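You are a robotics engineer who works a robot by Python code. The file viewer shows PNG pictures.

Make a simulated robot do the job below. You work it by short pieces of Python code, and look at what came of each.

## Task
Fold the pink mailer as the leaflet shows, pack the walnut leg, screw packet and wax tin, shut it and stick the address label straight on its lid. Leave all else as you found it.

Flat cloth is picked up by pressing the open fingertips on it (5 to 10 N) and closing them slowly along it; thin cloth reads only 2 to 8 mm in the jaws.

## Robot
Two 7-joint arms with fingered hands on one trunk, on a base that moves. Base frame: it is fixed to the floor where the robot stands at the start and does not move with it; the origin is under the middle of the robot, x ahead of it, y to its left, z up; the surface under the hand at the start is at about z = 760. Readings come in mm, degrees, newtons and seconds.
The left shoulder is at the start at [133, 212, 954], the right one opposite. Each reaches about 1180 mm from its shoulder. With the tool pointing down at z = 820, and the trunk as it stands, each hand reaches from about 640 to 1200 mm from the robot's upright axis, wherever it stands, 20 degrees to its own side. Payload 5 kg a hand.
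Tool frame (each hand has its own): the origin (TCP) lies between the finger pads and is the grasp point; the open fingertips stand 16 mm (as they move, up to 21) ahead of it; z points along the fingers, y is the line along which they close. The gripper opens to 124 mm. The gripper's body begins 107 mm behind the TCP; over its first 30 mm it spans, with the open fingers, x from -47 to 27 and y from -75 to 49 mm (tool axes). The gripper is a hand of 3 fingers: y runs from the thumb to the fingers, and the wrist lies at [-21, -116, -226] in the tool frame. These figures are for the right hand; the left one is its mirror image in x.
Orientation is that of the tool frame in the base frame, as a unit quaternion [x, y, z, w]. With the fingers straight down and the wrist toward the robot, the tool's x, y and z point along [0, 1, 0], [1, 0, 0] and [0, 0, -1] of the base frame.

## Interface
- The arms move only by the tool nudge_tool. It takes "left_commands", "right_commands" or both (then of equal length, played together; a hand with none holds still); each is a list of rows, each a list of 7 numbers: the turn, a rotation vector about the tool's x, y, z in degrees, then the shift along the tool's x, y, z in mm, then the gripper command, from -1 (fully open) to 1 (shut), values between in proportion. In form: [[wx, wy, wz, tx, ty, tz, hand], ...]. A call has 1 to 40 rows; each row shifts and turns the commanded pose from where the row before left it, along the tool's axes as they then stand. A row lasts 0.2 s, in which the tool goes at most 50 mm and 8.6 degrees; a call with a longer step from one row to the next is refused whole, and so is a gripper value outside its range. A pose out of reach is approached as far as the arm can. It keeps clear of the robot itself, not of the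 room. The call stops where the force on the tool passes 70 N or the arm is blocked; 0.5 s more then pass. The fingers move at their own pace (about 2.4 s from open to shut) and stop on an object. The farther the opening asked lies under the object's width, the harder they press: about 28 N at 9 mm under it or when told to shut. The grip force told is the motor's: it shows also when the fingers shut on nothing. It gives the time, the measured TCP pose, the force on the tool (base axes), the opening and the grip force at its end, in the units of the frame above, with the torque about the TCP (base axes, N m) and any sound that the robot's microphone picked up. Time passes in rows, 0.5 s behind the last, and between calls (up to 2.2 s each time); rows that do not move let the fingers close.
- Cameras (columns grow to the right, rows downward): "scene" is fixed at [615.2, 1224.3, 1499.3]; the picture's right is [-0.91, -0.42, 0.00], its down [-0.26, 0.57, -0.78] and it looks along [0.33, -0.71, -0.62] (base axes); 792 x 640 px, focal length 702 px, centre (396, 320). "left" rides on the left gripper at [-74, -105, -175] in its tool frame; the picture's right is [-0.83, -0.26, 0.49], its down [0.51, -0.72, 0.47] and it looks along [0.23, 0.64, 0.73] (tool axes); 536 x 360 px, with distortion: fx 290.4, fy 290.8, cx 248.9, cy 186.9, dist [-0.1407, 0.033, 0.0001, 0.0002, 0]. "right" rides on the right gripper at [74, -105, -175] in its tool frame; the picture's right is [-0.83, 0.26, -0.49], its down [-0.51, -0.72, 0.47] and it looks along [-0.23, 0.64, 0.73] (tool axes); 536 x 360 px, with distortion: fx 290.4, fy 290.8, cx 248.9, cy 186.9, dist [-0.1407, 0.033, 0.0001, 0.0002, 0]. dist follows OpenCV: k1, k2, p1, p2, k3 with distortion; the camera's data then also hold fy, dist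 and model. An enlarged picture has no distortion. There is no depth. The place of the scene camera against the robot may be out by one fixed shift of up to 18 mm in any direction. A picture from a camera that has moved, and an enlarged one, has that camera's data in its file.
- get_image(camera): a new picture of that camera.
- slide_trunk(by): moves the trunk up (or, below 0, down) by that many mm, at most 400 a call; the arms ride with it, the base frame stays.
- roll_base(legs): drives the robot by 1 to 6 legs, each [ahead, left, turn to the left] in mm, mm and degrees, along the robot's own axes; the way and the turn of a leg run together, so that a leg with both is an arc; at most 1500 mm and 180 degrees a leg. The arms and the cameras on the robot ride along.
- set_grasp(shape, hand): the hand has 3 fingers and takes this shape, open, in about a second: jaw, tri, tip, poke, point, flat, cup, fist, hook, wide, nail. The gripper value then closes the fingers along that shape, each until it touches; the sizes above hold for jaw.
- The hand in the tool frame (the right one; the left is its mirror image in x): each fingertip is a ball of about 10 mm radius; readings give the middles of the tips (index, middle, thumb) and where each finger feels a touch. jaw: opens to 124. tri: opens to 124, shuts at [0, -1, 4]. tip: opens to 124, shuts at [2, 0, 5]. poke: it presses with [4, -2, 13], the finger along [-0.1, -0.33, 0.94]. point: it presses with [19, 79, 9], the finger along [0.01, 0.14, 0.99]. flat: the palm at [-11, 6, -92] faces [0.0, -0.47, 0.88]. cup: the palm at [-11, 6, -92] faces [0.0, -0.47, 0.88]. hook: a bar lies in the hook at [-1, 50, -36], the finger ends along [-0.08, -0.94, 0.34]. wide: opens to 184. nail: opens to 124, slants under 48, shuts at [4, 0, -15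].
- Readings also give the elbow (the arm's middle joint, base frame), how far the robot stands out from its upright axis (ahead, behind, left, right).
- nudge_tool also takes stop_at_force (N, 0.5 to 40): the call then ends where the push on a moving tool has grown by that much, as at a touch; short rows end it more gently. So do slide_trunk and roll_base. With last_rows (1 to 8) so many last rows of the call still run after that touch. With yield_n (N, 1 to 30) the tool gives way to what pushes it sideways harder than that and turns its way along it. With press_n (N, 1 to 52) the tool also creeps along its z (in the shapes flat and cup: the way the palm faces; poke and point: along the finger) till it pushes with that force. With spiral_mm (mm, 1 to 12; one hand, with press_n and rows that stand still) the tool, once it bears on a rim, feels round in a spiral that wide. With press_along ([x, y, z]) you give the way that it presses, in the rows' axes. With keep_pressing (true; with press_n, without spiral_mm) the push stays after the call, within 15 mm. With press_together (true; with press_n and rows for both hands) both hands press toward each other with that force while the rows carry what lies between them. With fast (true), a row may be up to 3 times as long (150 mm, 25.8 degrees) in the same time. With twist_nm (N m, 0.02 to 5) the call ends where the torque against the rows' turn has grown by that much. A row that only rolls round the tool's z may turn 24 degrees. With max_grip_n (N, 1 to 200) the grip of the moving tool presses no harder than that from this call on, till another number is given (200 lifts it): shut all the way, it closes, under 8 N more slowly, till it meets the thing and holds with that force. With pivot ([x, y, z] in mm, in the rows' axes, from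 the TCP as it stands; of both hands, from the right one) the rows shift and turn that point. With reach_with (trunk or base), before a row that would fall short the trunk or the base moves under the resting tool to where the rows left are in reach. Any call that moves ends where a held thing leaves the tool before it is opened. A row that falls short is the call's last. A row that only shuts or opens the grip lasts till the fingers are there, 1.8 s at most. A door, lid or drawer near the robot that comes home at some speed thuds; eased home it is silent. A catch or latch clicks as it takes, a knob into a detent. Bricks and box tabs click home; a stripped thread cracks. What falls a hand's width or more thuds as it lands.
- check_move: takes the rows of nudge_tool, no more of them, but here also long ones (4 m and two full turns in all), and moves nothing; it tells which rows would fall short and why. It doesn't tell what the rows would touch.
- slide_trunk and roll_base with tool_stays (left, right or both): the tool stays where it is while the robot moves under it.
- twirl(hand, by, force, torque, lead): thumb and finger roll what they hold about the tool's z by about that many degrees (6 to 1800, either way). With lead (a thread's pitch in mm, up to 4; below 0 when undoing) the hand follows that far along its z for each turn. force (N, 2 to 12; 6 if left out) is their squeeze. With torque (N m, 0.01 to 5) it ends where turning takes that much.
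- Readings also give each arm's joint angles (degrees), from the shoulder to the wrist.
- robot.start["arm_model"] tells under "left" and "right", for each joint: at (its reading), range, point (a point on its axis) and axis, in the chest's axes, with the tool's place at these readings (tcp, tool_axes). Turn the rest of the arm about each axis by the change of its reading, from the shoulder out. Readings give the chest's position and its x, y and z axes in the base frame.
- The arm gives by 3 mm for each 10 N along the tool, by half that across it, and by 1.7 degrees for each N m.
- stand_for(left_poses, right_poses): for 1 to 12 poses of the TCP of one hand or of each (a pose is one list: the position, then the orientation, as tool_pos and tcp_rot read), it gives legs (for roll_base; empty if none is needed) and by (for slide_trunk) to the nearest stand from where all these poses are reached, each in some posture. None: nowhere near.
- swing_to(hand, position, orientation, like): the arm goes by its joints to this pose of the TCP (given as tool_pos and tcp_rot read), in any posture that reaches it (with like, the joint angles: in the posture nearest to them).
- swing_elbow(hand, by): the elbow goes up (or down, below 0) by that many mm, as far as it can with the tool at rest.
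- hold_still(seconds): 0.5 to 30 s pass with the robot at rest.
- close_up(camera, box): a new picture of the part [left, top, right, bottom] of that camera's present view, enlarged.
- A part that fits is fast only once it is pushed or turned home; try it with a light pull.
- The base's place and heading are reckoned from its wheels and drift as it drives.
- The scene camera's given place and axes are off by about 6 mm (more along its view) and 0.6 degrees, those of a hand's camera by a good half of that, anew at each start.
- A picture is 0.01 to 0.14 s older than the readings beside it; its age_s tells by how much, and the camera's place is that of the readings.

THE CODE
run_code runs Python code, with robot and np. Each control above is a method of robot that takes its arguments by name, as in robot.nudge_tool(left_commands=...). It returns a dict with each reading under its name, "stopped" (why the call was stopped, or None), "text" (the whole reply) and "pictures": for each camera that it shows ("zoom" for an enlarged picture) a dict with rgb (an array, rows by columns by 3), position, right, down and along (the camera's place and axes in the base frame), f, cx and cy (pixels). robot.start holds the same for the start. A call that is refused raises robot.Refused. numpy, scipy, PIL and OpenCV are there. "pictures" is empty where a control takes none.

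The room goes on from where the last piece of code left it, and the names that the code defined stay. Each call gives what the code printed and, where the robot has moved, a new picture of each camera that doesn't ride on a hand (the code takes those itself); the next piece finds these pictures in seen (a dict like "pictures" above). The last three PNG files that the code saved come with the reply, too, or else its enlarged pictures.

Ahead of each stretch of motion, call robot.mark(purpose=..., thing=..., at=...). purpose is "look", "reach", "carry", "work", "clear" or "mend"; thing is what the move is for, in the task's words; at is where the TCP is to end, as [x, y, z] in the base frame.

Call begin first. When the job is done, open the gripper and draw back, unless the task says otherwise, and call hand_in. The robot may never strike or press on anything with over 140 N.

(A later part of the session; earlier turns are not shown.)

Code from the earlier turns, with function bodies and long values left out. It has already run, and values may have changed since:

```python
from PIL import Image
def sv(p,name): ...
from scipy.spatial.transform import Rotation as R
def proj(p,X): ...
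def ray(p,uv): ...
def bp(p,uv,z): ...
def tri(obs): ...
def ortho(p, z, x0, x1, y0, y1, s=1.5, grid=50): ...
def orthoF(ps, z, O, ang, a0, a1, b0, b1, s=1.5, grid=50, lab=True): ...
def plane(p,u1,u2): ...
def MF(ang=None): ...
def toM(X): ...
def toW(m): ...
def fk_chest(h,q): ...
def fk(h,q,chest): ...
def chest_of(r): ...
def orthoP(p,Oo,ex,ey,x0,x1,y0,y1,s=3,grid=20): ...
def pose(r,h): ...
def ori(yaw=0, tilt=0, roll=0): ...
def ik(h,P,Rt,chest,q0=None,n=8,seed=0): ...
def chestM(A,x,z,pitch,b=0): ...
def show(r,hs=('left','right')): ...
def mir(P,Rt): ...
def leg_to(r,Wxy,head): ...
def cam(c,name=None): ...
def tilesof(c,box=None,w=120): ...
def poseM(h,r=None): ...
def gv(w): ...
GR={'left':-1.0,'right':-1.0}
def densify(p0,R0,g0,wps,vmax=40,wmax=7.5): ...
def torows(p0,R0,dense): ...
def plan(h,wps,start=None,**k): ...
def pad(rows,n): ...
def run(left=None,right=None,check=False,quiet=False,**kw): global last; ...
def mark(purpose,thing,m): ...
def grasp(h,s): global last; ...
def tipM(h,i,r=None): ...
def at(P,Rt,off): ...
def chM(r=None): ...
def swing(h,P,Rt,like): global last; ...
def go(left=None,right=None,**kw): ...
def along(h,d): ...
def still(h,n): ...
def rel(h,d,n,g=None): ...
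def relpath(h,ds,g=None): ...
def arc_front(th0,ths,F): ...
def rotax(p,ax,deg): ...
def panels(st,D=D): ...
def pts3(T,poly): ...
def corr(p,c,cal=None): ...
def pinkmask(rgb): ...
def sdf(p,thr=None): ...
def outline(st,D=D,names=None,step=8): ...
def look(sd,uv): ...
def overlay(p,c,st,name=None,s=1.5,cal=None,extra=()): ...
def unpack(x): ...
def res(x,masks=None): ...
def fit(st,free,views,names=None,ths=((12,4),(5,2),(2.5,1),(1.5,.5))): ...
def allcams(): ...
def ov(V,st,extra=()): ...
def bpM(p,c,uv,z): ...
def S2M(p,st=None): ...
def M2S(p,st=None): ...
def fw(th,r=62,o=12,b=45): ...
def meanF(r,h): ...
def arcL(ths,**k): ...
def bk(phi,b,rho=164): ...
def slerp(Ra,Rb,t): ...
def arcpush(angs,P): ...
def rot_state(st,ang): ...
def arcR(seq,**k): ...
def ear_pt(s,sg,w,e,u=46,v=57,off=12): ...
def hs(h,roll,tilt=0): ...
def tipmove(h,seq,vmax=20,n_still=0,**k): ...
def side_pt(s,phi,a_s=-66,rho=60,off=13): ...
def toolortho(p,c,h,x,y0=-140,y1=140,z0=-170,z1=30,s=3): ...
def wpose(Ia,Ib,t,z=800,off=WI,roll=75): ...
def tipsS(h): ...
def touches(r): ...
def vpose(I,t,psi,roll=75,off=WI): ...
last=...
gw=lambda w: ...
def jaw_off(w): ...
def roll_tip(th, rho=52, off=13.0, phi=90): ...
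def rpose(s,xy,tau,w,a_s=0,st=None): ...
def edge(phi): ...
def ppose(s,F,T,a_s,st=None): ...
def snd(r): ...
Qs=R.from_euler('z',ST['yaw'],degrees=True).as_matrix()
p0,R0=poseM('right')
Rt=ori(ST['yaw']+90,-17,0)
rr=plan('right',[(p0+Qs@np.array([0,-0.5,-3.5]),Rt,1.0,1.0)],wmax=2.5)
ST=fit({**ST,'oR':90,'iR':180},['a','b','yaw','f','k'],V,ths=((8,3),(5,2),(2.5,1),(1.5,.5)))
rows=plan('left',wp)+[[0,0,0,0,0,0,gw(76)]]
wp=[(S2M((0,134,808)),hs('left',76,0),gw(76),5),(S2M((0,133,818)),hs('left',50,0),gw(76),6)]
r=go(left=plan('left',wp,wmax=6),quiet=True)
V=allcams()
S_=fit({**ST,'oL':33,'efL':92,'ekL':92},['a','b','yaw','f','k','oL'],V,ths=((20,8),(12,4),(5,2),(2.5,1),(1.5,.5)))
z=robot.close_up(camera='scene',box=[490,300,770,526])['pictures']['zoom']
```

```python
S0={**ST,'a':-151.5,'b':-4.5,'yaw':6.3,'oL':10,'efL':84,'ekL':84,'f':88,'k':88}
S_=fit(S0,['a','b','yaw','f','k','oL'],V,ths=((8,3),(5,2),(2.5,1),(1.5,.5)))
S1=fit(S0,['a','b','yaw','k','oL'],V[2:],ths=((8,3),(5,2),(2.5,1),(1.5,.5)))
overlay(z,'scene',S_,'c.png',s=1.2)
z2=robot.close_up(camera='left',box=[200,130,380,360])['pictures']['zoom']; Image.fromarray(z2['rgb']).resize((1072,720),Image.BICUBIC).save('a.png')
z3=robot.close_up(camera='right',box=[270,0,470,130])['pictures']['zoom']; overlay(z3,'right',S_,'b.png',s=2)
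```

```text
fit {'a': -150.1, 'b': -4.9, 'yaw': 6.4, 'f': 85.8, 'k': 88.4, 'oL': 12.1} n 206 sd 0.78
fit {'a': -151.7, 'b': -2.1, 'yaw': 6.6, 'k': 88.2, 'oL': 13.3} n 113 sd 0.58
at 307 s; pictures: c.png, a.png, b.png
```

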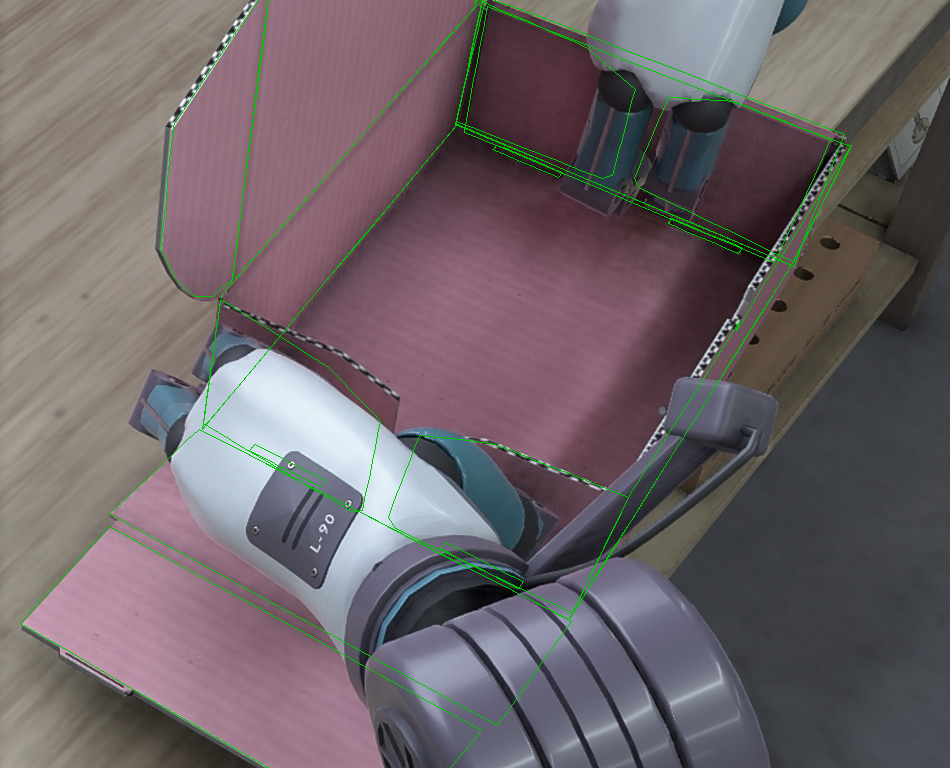

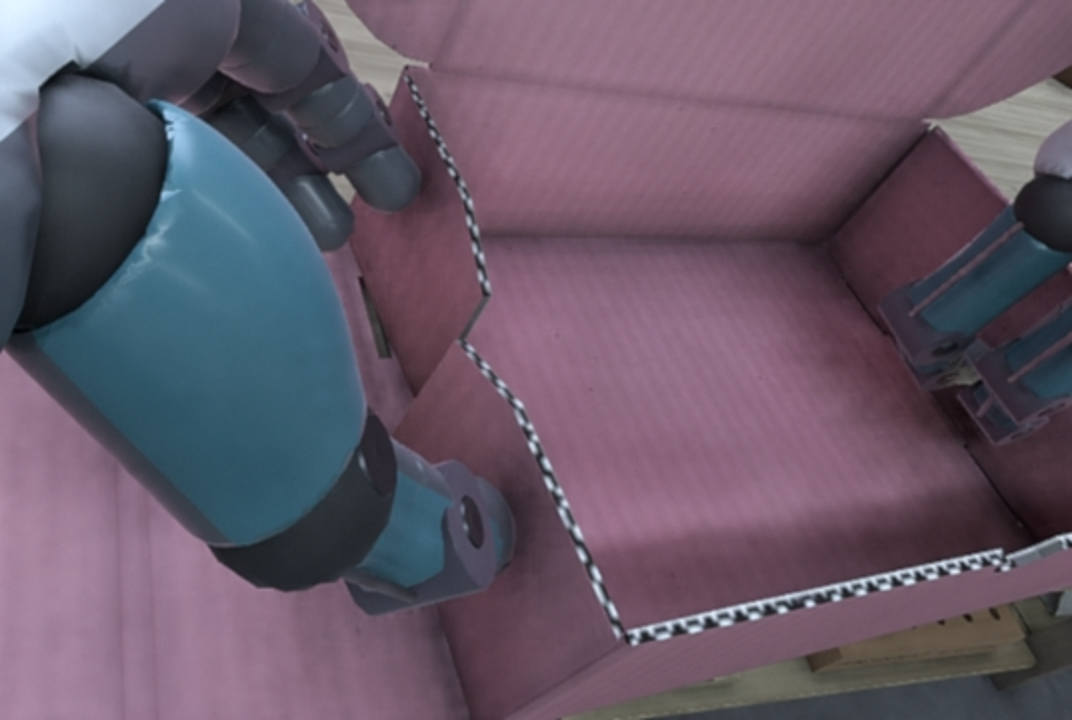

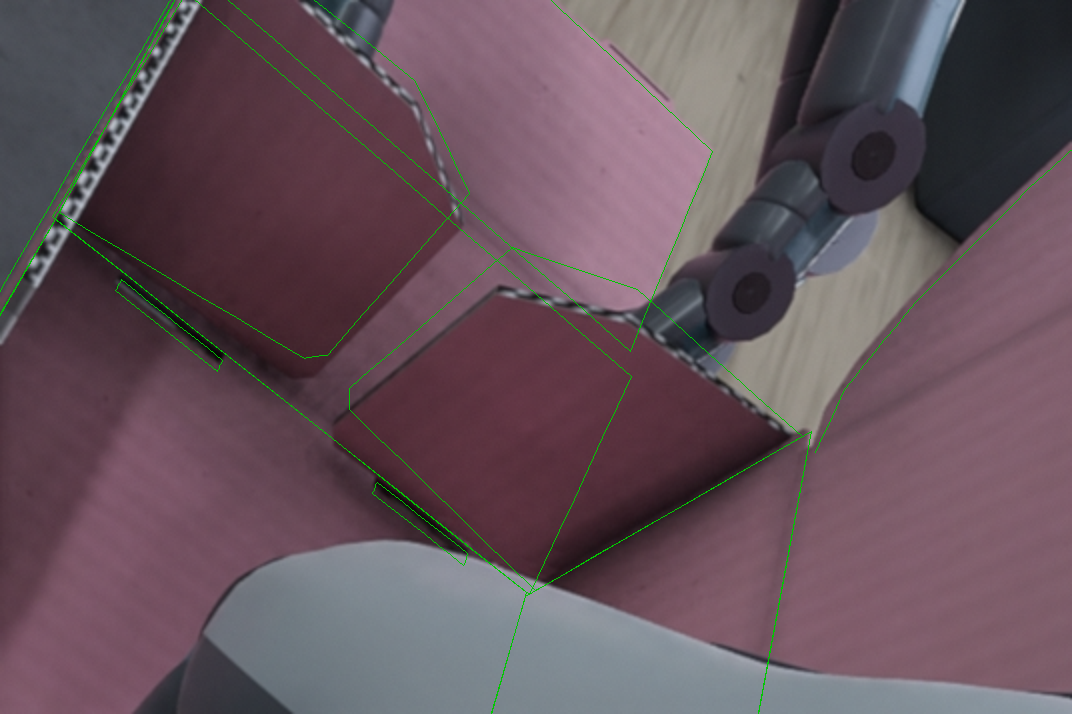

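```python
ST={**S_,'a':-151.0,'b':-5.5,'yaw':6.4,'efL':87,'ekL':87}
y=ST['yaw']
def lpose(xy,tau,w,a_s,dy=0):
    Rt=ori(ST['yaw']-90+dy,tau,0)
    return at(S2M((a_s,124.6-xy[0],761.5+xy[1])),Rt,jaw_off(w)),Rt,gv(w)
start=lpose(edge(12.5)+[-24,-19],55,70,-48,15)
for nm,o in dict(thumb=(0,-45,3),mcp=(0,-55,-60),flange=(21,-85,-160),wrist=(21,-116,-226),mid=(15,45,4)).items(): print(nm,(start[0]+start[1]@np.array(o)).round())
mark('reach','pink mailer: left side wall',start[0])
grasp('left','jaw'); GR['left']=-1.0
```

```text
thumb [-251.  339.  704.]
mcp [-272.  392.  732.]
flange [-289.  492.  765.]
wrist [-315.  559.  777.]
mid [-218.  295.  777.]
left jaw [[-7.9, 69.5, 5.3], [14.7, 70.5, 5.4], [0.1, -72.2, 2.5]] 121.4
at 308 s; pictures: scene
```

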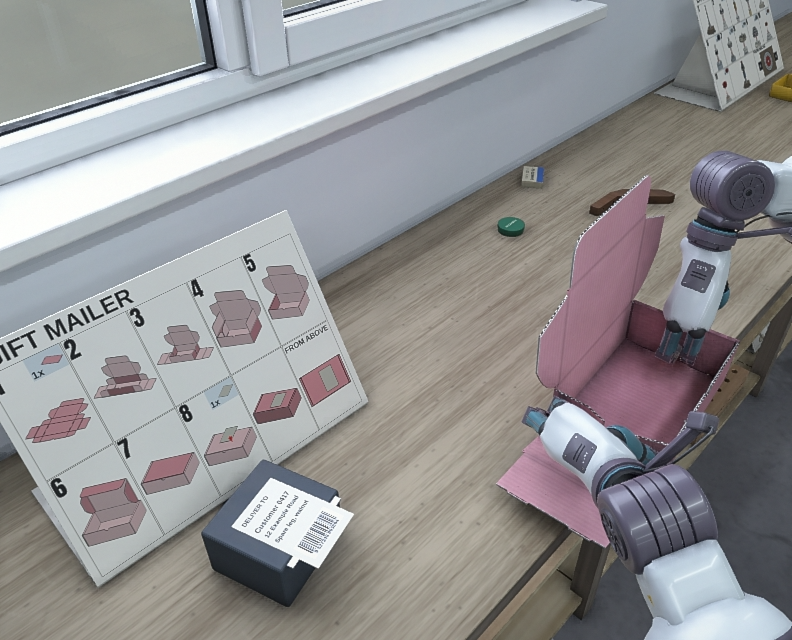

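```python
print(touches(last))
Ra=hs('left',50,0); Rb=start[1]
wp=[(S2M((-3,175,848)),slerp(Ra,Rb,0.12),gv(100),30),(S2M((-35,290,862)),slerp(Ra,Rb,0.7),gv(70),35),(*lpose(edge(12.5)+[-30,50],55,70,-50,15),30),(*start,22)]
rows=plan('left',wp)
r=go(left=rows); print(len(rows),tipsS('left'),touches(r))
seq=[(12.5,(-7,-18),55,-48,15),(22,(-7,-18),54,-46,14),(32,(-8,-18),51,-42,12),(42,(-10,-18),47,-36,9),(52,(-11,-18),42,-28,5),(64,(-13,-18),37,-18,2)]
wp=[(*lpose(edge(ph)+o,tau,70,a_,dy),14) for ph,o,tau,a_,dy in seq]
mark('work','pink mailer: left side wall',wp[-1][0])
r=go(left=plan('left',wp),quiet=True); print(tipsS('left'),meanF(r,'left'),meanF(r,'right'),touches(r))
V=allcams(); S_=fit({**ST,'oL':64},['a','b','yaw','f','k','oL'],V,ths=((12,4),(5,2),(2.5,1),(1.5,.5))); ov(V,S_)
z3=robot.close_up(camera='right',box=[240,0,470,150])['pictures']['zoom']; overlay(z3,'right',S_,'b.png',s=2)
```

```text
['left_touch: [[-13.9, 68.1, 11.4], -, -]', 'right_touch: [[8.4, 4.6, 5.1], [-19.7, 3.9, 7.7], [0.2, -6.4, 0.7]]']
t 312.2 stopped: None
left M [-243.7  316.9  742.5] y [ 0.21 -0.53  0.82] z [ 0.29 -0.77 -0.57] F [-0.2 -0.2  0.4] w 69.4 gf 0.0 q [33, 29, 13, 89, 119, -80, -84]
  | right_touch: [[8.4, 5.4, 5.1], [-19.1, 6.3, 8.3], [0.1, -6.7, 0.4]]
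  | left joints allow a turn about the tool's z of: [110.0, -70.0]
17 [[-56.7, 300.3, 776.4], [-34.0, 306.1, 777.3], [-62.5, 352.9, 702.2]] ['right_touch: [[8.4, 5.4, 5.1], [-19.1, 6.3, 8.3], [0.1, -6.7, 0.4]]']
[[-26.1, 205.2, 884.9], [-1.7, 205.1, 885.6], [-20.7, 278.7, 831.6]] [-0.2  0.7 -0.1] [ 1.9  1.1 12.7] ['left_touch: [-, [16.1, 65.7, -0.2], -]', 'right_touch: [[8.7, 5.1, 5.6], [-15.1, 5.3, 6.6], [0.9, -7.5, 0.0]]']
fit {'a': -150.8, 'b': -4.4, 'yaw': 5.8, 'f': 86.7, 'k': 85.8, 'oL': 62.1} n 151 sd 0.7
at 316 s; pictures: scene, a.png, c.png, b.png
```

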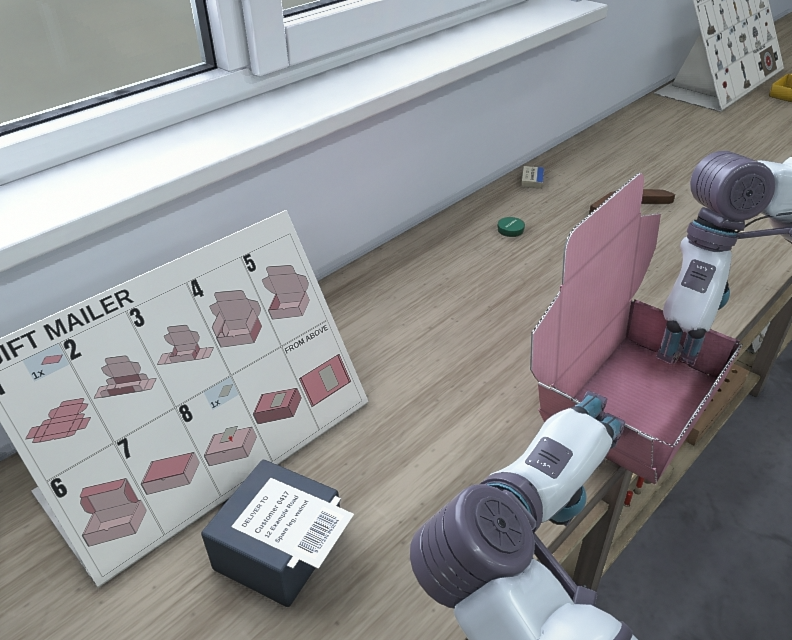

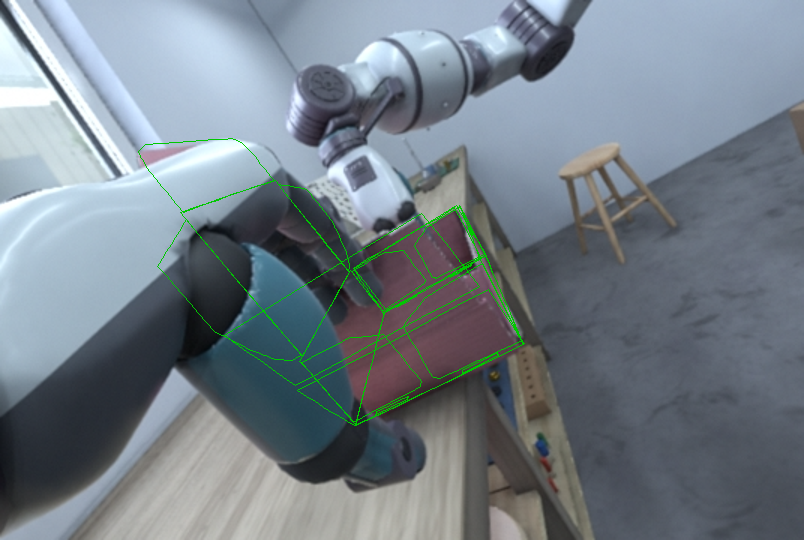

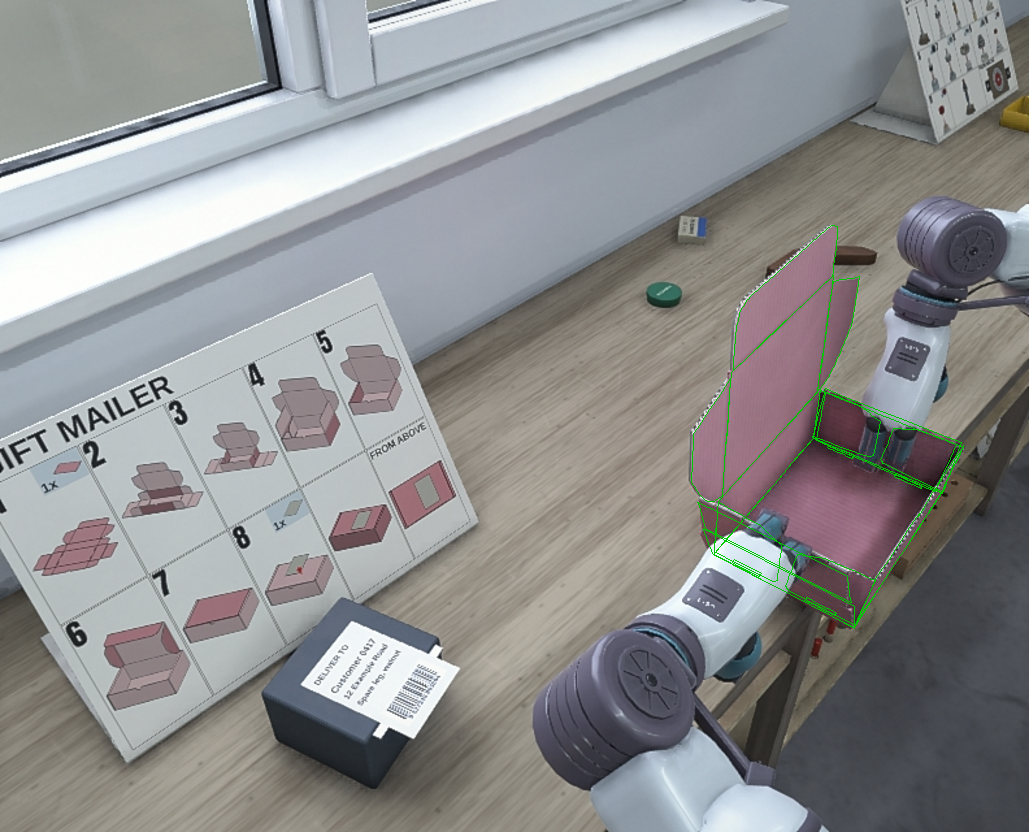

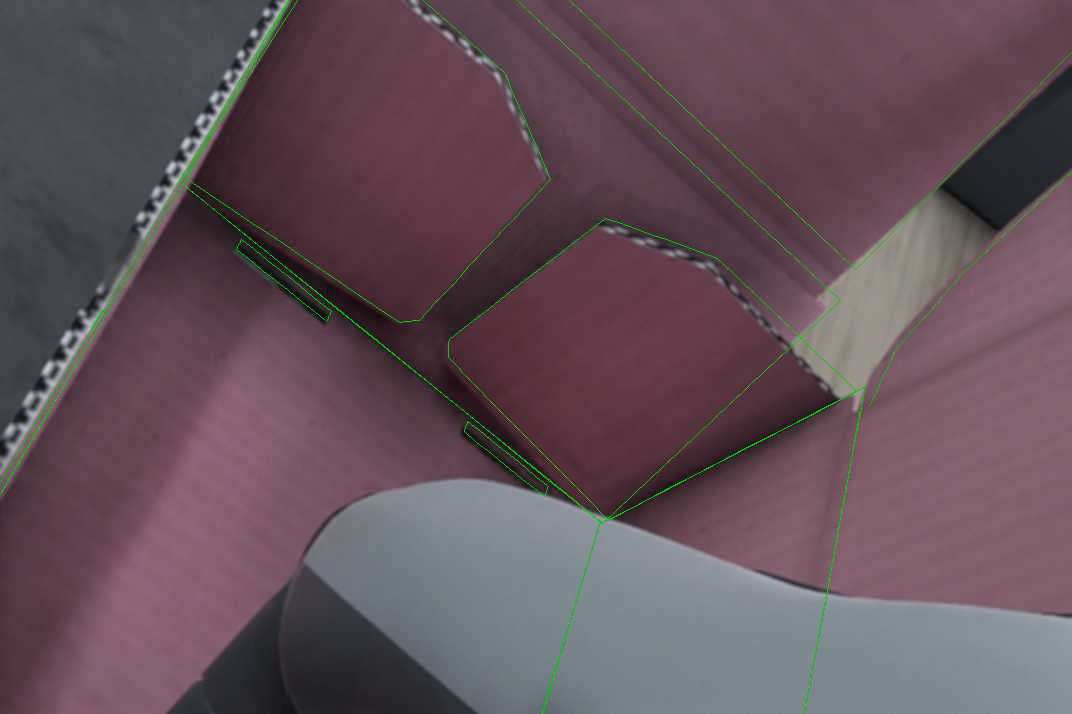

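```python
ST={**S_,'a':-151.0,'b':-5.2,'yaw':6.1}
AL=2
wp=[(*lpose(edge(ph)+[-13,-19],35,70,a_),12) for ph,a_ in ((73,-10),(82,-3),(91,AL))]
wp+=[(*rpose(1,roll_tip(12),35,70,AL),7),(*rpose(1,roll_tip(22),35,70,AL),7)]
mark('work','pink mailer: left inner panel',ppose(1,roll_tip(72),(-13,55),AL)[0])
r=go(left=plan('left',wp),quiet=True); print(tipsS('left'),meanF(r,'left'),meanF(r,'right'),touches(r))
z3=robot.close_up(camera='right',box=[240,0,470,150])['pictures']['zoom']; Image.fromarray(z3['rgb']).resize((1072,720),Image.BICUBIC).save('a.png')
assert np.linalg.norm(meanF(r,'left'))<7
seq=[(roll_tip(35),(-44,68)),(roll_tip(48),(-24,62)),(roll_tip(60),(-15,58)),(roll_tip(72),(-13,55))]
rr=plan('left',[(*ppose(1,F,T,AL),9) for F,T in seq],wmax=5); rr+=[[0,0,0,0,0,0,rr[-1][6]]]*2
r=go(left=rr,quiet=True); print(tipsS('left'),meanF(r,'left'),meanF(r,'right'),touches(r))
z3=robot.close_up(camera='right',box=[240,0,470,150])['pictures']['zoom']; Image.fromarray(z3['rgb']).resize((1072,720),Image.BICUBIC).save('b.png')
V=allcams(); S_=fit({**ST,'oL':90,'iL':72,'efL':90,'ekL':90},['a','b','yaw','f','k','iL'],V,ths=((12,4),(5,2),(2.5,1),(1.5,.5)))
z=robot.close_up(camera='scene',box=[490,280,770,506])['pictures']['zoom']; overlay(z,'scene',S_,'c.png',s=1.2)
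```

```text
[[-6.2, 116.0, 893.6], [17.4, 114.6, 895.5], [1.1, 190.1, 843.3]] [0.7 1.5 0.8] [ 0.3  0.  11.1] ['left_touch: [[-13.4, 45.5, 15.3], [14.8, 50.4, 13.4], -]', 'right_touch: [[9.1, 5.5, 4.7], [-14.9, 4.7, 7.2], [0.2, -6.1, 0.1]]']
[[-7.5, 74.9, 874.0], [16.9, 74.2, 873.7], [1.8, 139.1, 817.4]] [-0.2  1.5  1. ] [-0.   0.5 11.8] ['left_touch: [-, [11.6, 41.0, 15.7], -]', 'right_touch: [[8.4, 6.0, 4.9], [-18.9, 5.0, 8.0], [0.3, -6.5, -0.5]]']
fit {'a': -151.2, 'b': -3.1, 'yaw': 5.8, 'f': 86.6, 'k': 85.8, 'iL': 70.0} n 148 sd 0.78
at 321 s; pictures: scene, a.png, b.png, c.png
```

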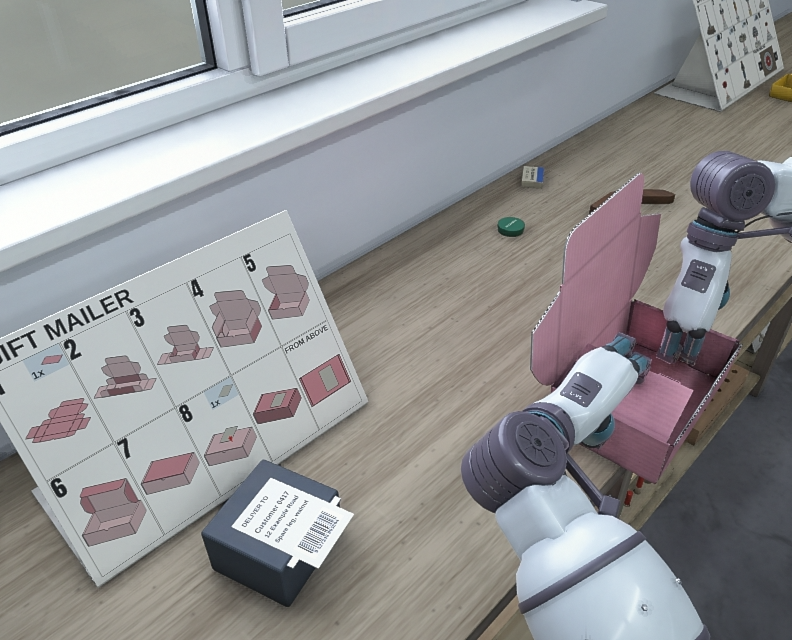

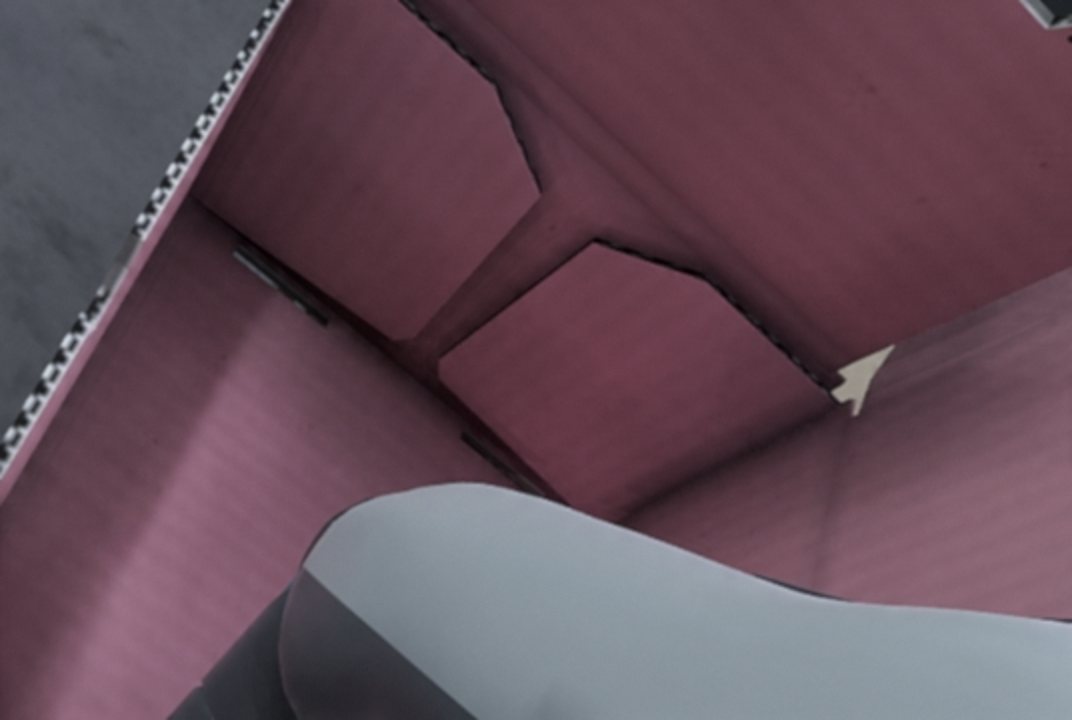

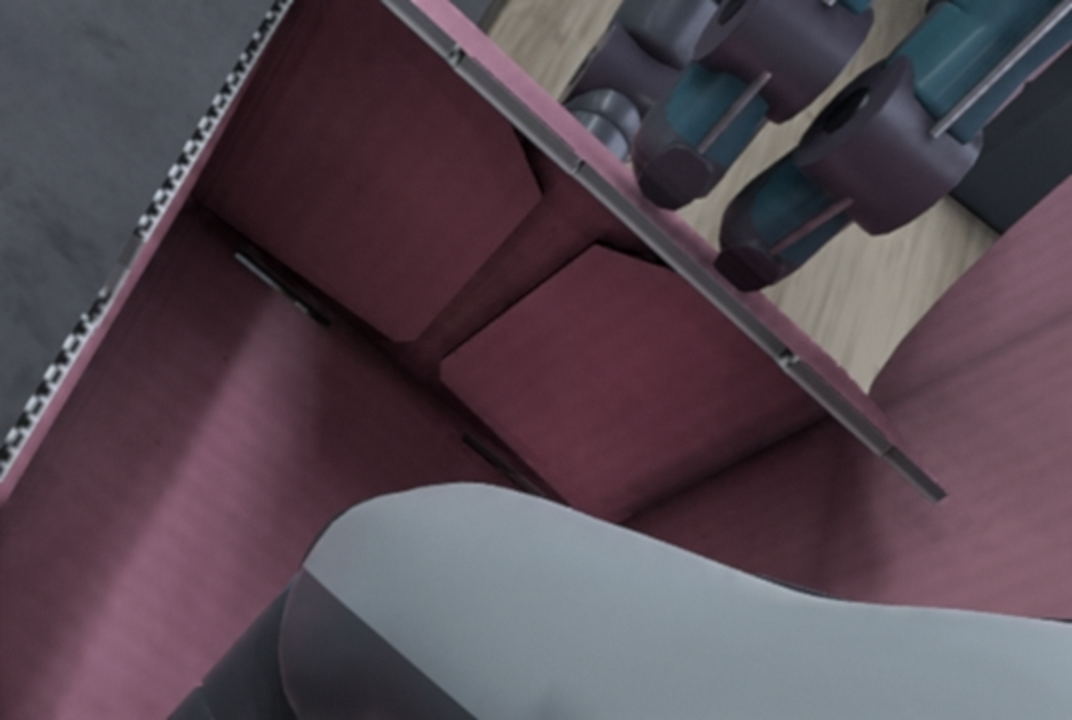

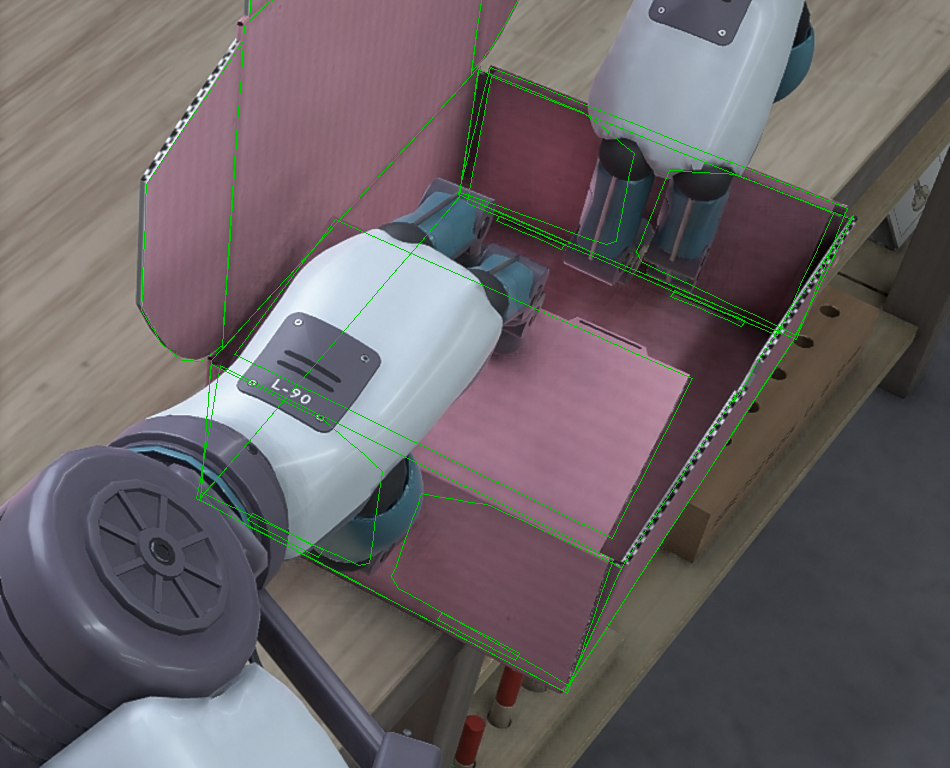

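```python
ST={**S_,'a':-151.1,'b':-5.2,'yaw':5.9}
seq=[(roll_tip(85),(-12.5,53)),(roll_tip(98),(-12,51)),(roll_tip(112),(-12,48)),(roll_tip(126,off=12.5),(-11.5,44)),(roll_tip(140,rho=51,off=12),(-11.5,41))]
wp=[(*ppose(1,F,T,AL),9) for F,T in seq]
seq=[(roll_tip(152,rho=49,off=11),(-11,37)),(roll_tip(164,rho=47,off=11),(-11,33))]
wp+=[(*ppose(1,F,T,AL),7) for F,T in seq]
Rt=ori(ST['yaw']-90,7,0); P=at(S2M((AL,121.0,794.5)),Rt,(0,0,3))
wp.append((P,Rt,1.0,3))
mark('work','pink mailer: left inner panel',P)
rr=plan('left',wp,wmax=5); rr+=[[0,0,0,0,0,0,1.0]]*4
r=go(left=rr,quiet=True); print(len(rr),tipsS('left'),meanF(r,'left'),meanF(r,'right'),touches(r),r['left_gripper_width'],r['left_grip_force'],snd(r))
z3=robot.close_up(camera='right',box=[240,0,470,150])['pictures']['zoom']; Image.fromarray(z3['rgb']).resize((1072,720),Image.BICUBIC).save('b.png')
z=robot.close_up(camera='scene',box=[490,280,770,506])['pictures']['zoom']; overlay(z,'scene',None,'c.png',s=1.2)
```

```text
20 [[-5.4, 78.6, 807.0], [18.6, 75.4, 807.8], [2.6, 134.9, 802.1]] [-0.3  1.   1. ] [-0.4 -0.6  2.5] ['left_touch: [[-7.6, 22.1, 9.4], -, [-0.2, -19.1, 3.8]]', 'right_touch: [[8.7, 5.3, 5.0], [-17.7, 4.6, 6.9], [-0.2, -6.9, -0.3]]'] 41.8 4.7 []
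at 324 s; pictures: scene, b.png, c.png
```

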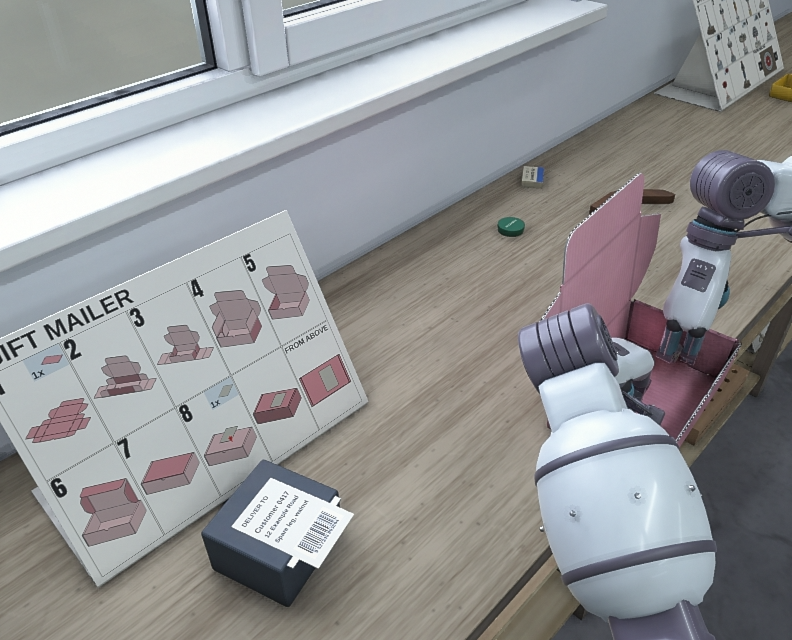

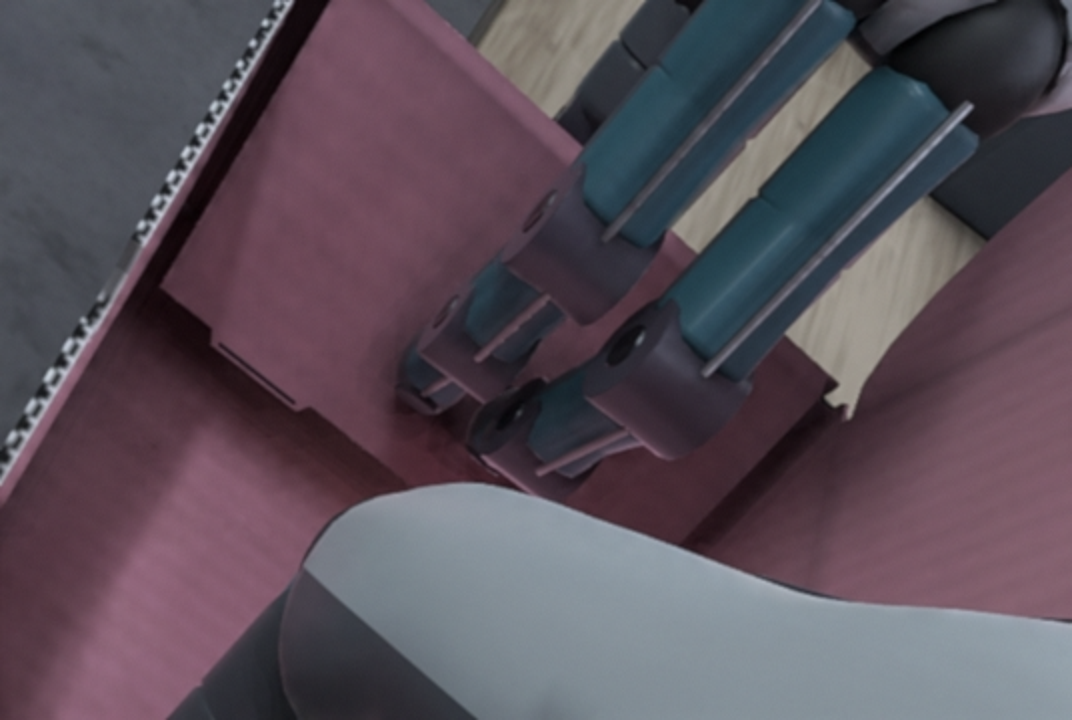

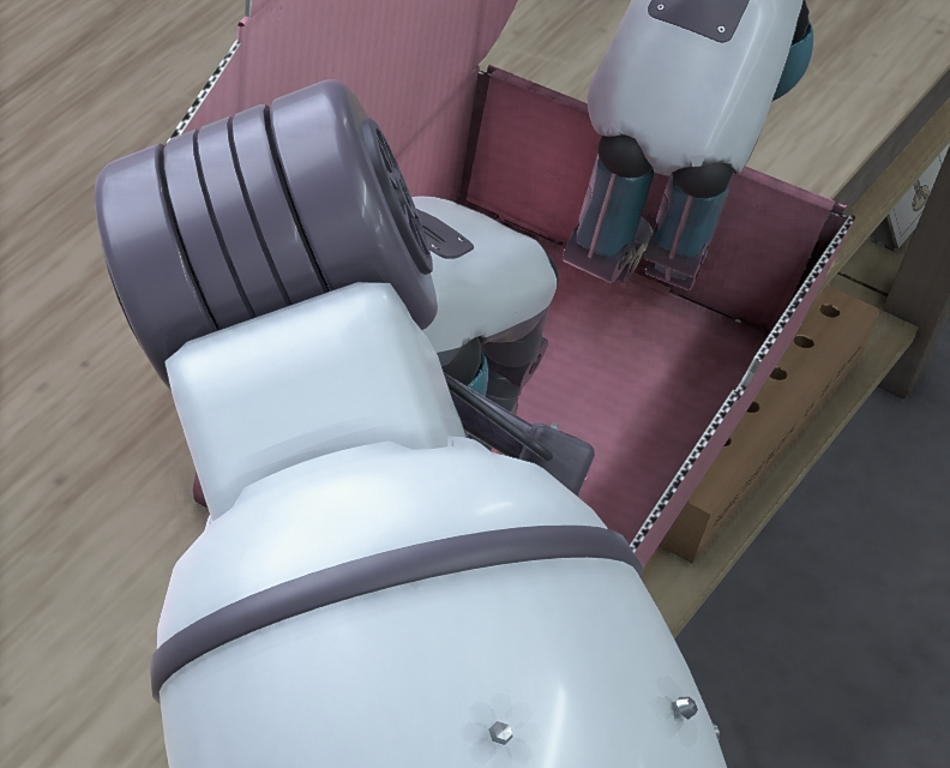

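```python
print(r['stopped']); print(r['text'])
```

```text
stopped in row 12 (left hand): the held thing left the tool; the commanded pose is now the measured one
time: 324.0
left_tool_pos: [629.3, 514.0, 808.3]
left_tcp_rot: [0.991, -0.125, -0.008, 0.053]
left_ft_force: [0.1, 1.0, 1.0]
left_ft_torque: [-0.03, 0.01, 0.01]
left_gripper_width: 41.8
left_grip_force: 4.7
left_shape: jaw
left_fingertips: [[-8.2, 28.2, 4.4], [15.7, 31.5, 3.9], [0.0, -28.3, 3.2]]
left_touch: [[-7.6, 22.1, 9.4], -, [-0.2, -19.1, 3.8]]
left_joint angles: [69.1, 31.4, -30.7, 98.2, 78.7, -84.0, -44.6]
left_elbow: [424.6, 966.7, 859.8]
right_tool_pos: [551.5, 296.6, 793.0]
right_tcp_rot: [0.123, 0.982, -0.143, -0.018]
right_ft_force: [-0.6, -0.4, 2.5]
right_ft_torque: [0.22, 0.01, 0.08]
right_gripper_width: 13.8
right_grip_force: 27.8
right_shape: jaw
right_fingertips: [[7.6, 10.7, 2.8], [-14.7, 11.5, 0.2], [0.0, -13.7, 2.3]]
right_touch: [[8.7, 5.3, 5.0], [-17.7, 4.6, 6.9], [-0.2, -6.9, -0.3]]
right_joint angles: [89.1, 37.5, -59.2, 94.6, 80.5, -86.9, -47.8]
right_elbow: [157.4, 76.1, 977.4]
left joints allow a turn about the tool's z of: [150.0, -120.0]
trunk travel left (down, up): [-369.0, 195.0]
robot x, y, heading: [-77.5, 674.3, -20.7]
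stands out: [804.0, 280.0, 540.0, 574.0]
chest position: [-11.7, 653.5, 1185.2]
chest axes: [[0.7965, -0.3031, -0.5231], [0.3557, 0.9346, 0.0], [0.4889, -0.1861, 0.8522]]
stopped in row 12 (left hand): the held thing left the tool; the commanded pose is now the measured one
at 324 s; pictures: none, as the robot has not moved
```

```python
GR['left']=gv(38)
seq=[(roll_tip(153,rho=49,off=11),(-11,37)),(roll_tip(164,rho=47,off=11),(-11,33))]
wp=[(*ppose(1,F,T,AL),7) for F,T in seq]
Rt=ori(ST['yaw']-90,7,0); P=at(S2M((AL,120.5,794.5)),Rt,(0,0,3))
wp.append((P,Rt,1.0,3))
mark('work','pink mailer: left inner panel',P)
rr=plan('left',wp,wmax=5); rr+=[[0,0,0,0,0,0,1.0]]*4
r=go(left=rr,quiet=True); print(len(rr),r['stopped'],tipsS('left'),meanF(r,'left'),meanF(r,'right'),touches(r),r['left_gripper_width'],r['left_grip_force'],snd(r))
z3=robot.close_up(camera='right',box=[240,0,470,150])['pictures']['zoom']; Image.fromarray(z3['rgb']).resize((1072,720),Image.BICUBIC).save('b.png')
```

```text
9 stopped in row 4 (left hand): the held thing left the tool; the commanded pose is now the measured one [[-3.6, 87.0, 799.9], [19.4, 85.5, 799.1], [2.5, 136.7, 797.8]] [ 0.5 -1.7  1.5] [-0.3  2.2  0.2] ['left_touch: [[-8.3, 18.2, 7.5], -, [-0.5, -13.9, 2.9]]', 'right_touch: [[9.2, 4.8, 5.2], [-17.2, 5.3, 6.8], [0.2, -6.0, -0.1]]'] 36.0 7.1 []
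at 325 s; pictures: scene, b.png
```

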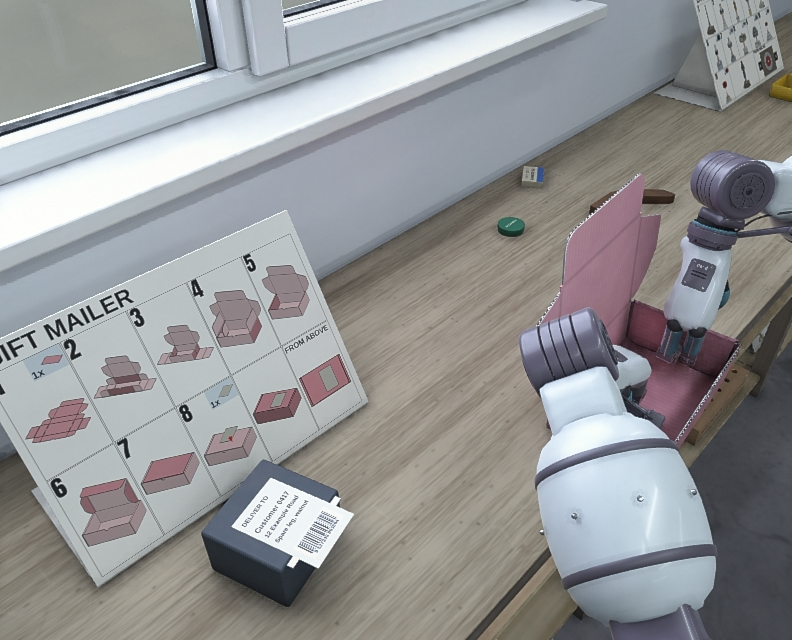

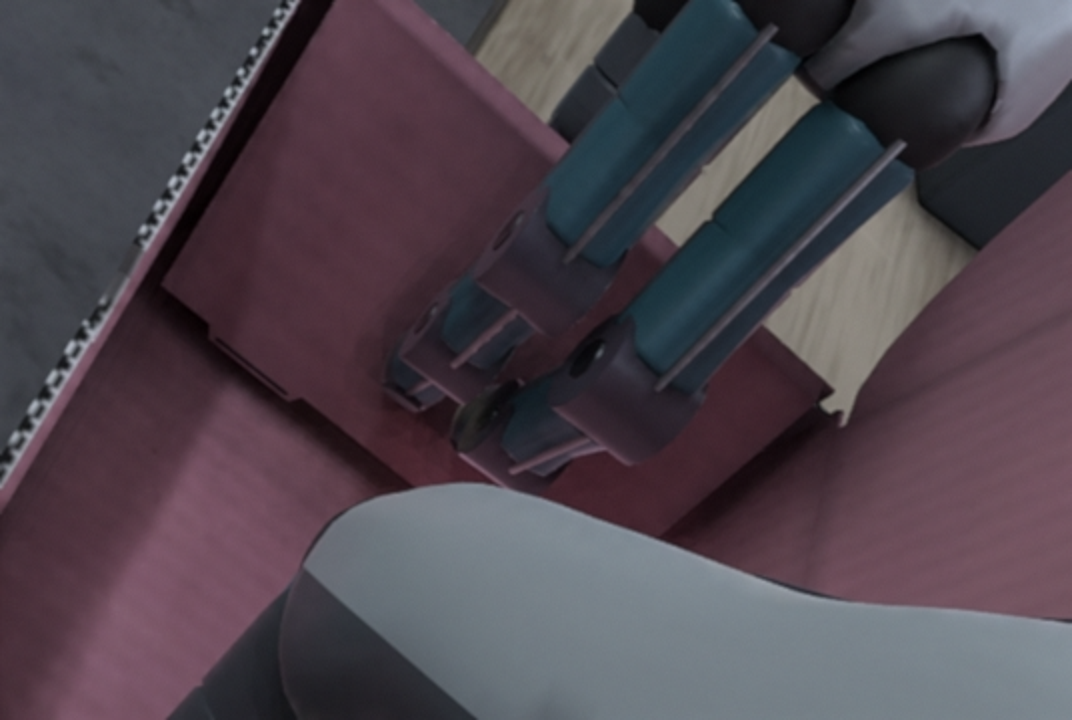

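```python
GR['left']=1.0
Rt=ori(ST['yaw']-90,7,0); P=at(S2M((AL,120.0,795.0)),Rt,(0,0,3))
rr=plan('left',[(P,Rt,1.0,3.2)],wmax=5); rr+=[[0,0,0,0,0,0,1.0]]*4
r=go(left=rr,quiet=True); print(len(rr),r['stopped'],tipsS('left'),meanF(r,'left'),meanF(r,'right'),touches(r),r['left_gripper_width'],r['left_grip_force'],snd(r))
z3=robot.close_up(camera='right',box=[240,0,470,150])['pictures']['zoom']; Image.fromarray(z3['rgb']).resize((1072,720),Image.BICUBIC).save('b.png')
```

```text
7 None [[-6.8, 100.1, 798.4], [16.6, 99.6, 799.3], [0.8, 134.6, 797.4]] [ 1.7 -3.9  5.5] [-0.4  2.5  0.4] ['left_touch: [[-7.7, 14.2, 5.4], [16.2, 14.3, 4.8], [-0.6, -7.8, 3.0]]', 'right_touch: [[9.1, 5.5, 4.7], [-17.8, 5.7, 7.4], [0.2, -5.7, -0.5]]'] 21.9 28.0 []
at 328 s; pictures: scene, b.png
```

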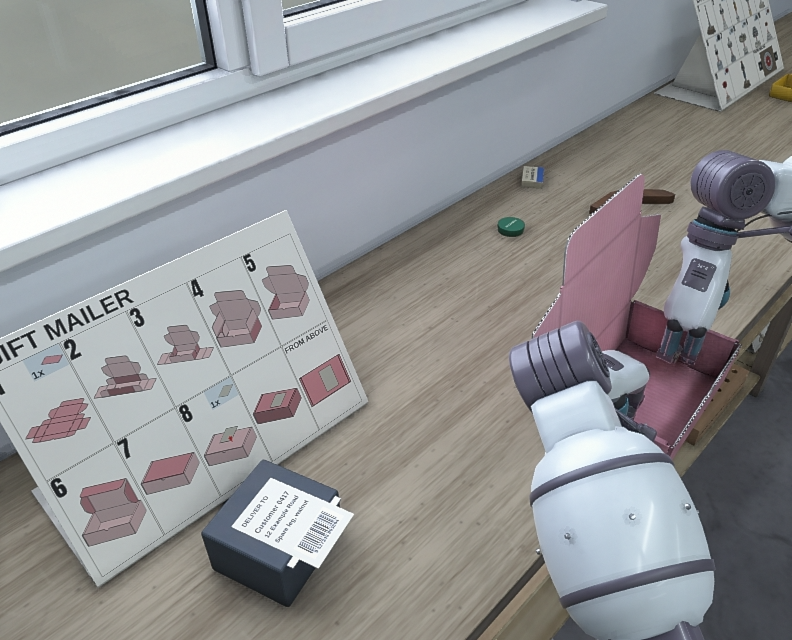

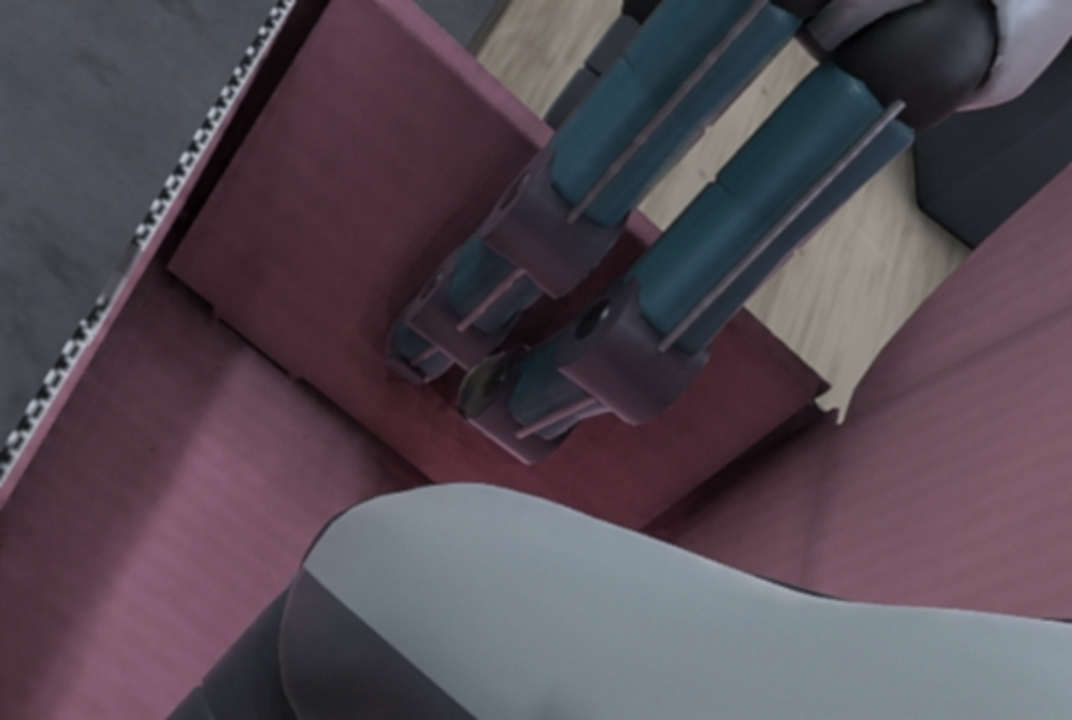

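```python
up=poseM('left')[1].T@np.array([0,0,1.])
mark('work','pink mailer: left inner panel',poseM('left')[0])
rows=[[-2.2,0,0,*(up*1.0).tolist(),1.0]]*4+[[0,0,0,0,0,0,1.0]]*3
r=go(left=rows,quiet=True); print(r['stopped'],tipsS('left'),meanF(r,'left'),meanF(r,'right'),touches(r),r['left_gripper_width'],r['left_grip_force'],snd(r))
z3=robot.close_up(camera='right',box=[240,0,470,150])['pictures']['zoom']; Image.fromarray(z3['rgb']).resize((1072,720),Image.BICUBIC).save('b.png')
```

```text
None [[-6.2, 111.1, 800.0], [16.9, 110.0, 801.6], [2.4, 134.3, 796.0]] [ 0.7  2.  -0.3] [-0.2 -1.9  1.4] ['left_touch: [[-8.9, 7.0, 3.5], [15.0, 8.3, 0.6], [-0.8, -3.6, 4.6]]', 'right_touch: [[9.3, 5.5, 4.7], [-18.6, 4.5, 6.9], [-0.4, -6.1, 0.4]]'] 12.1 27.9 []
at 330 s; pictures: scene, b.png
```

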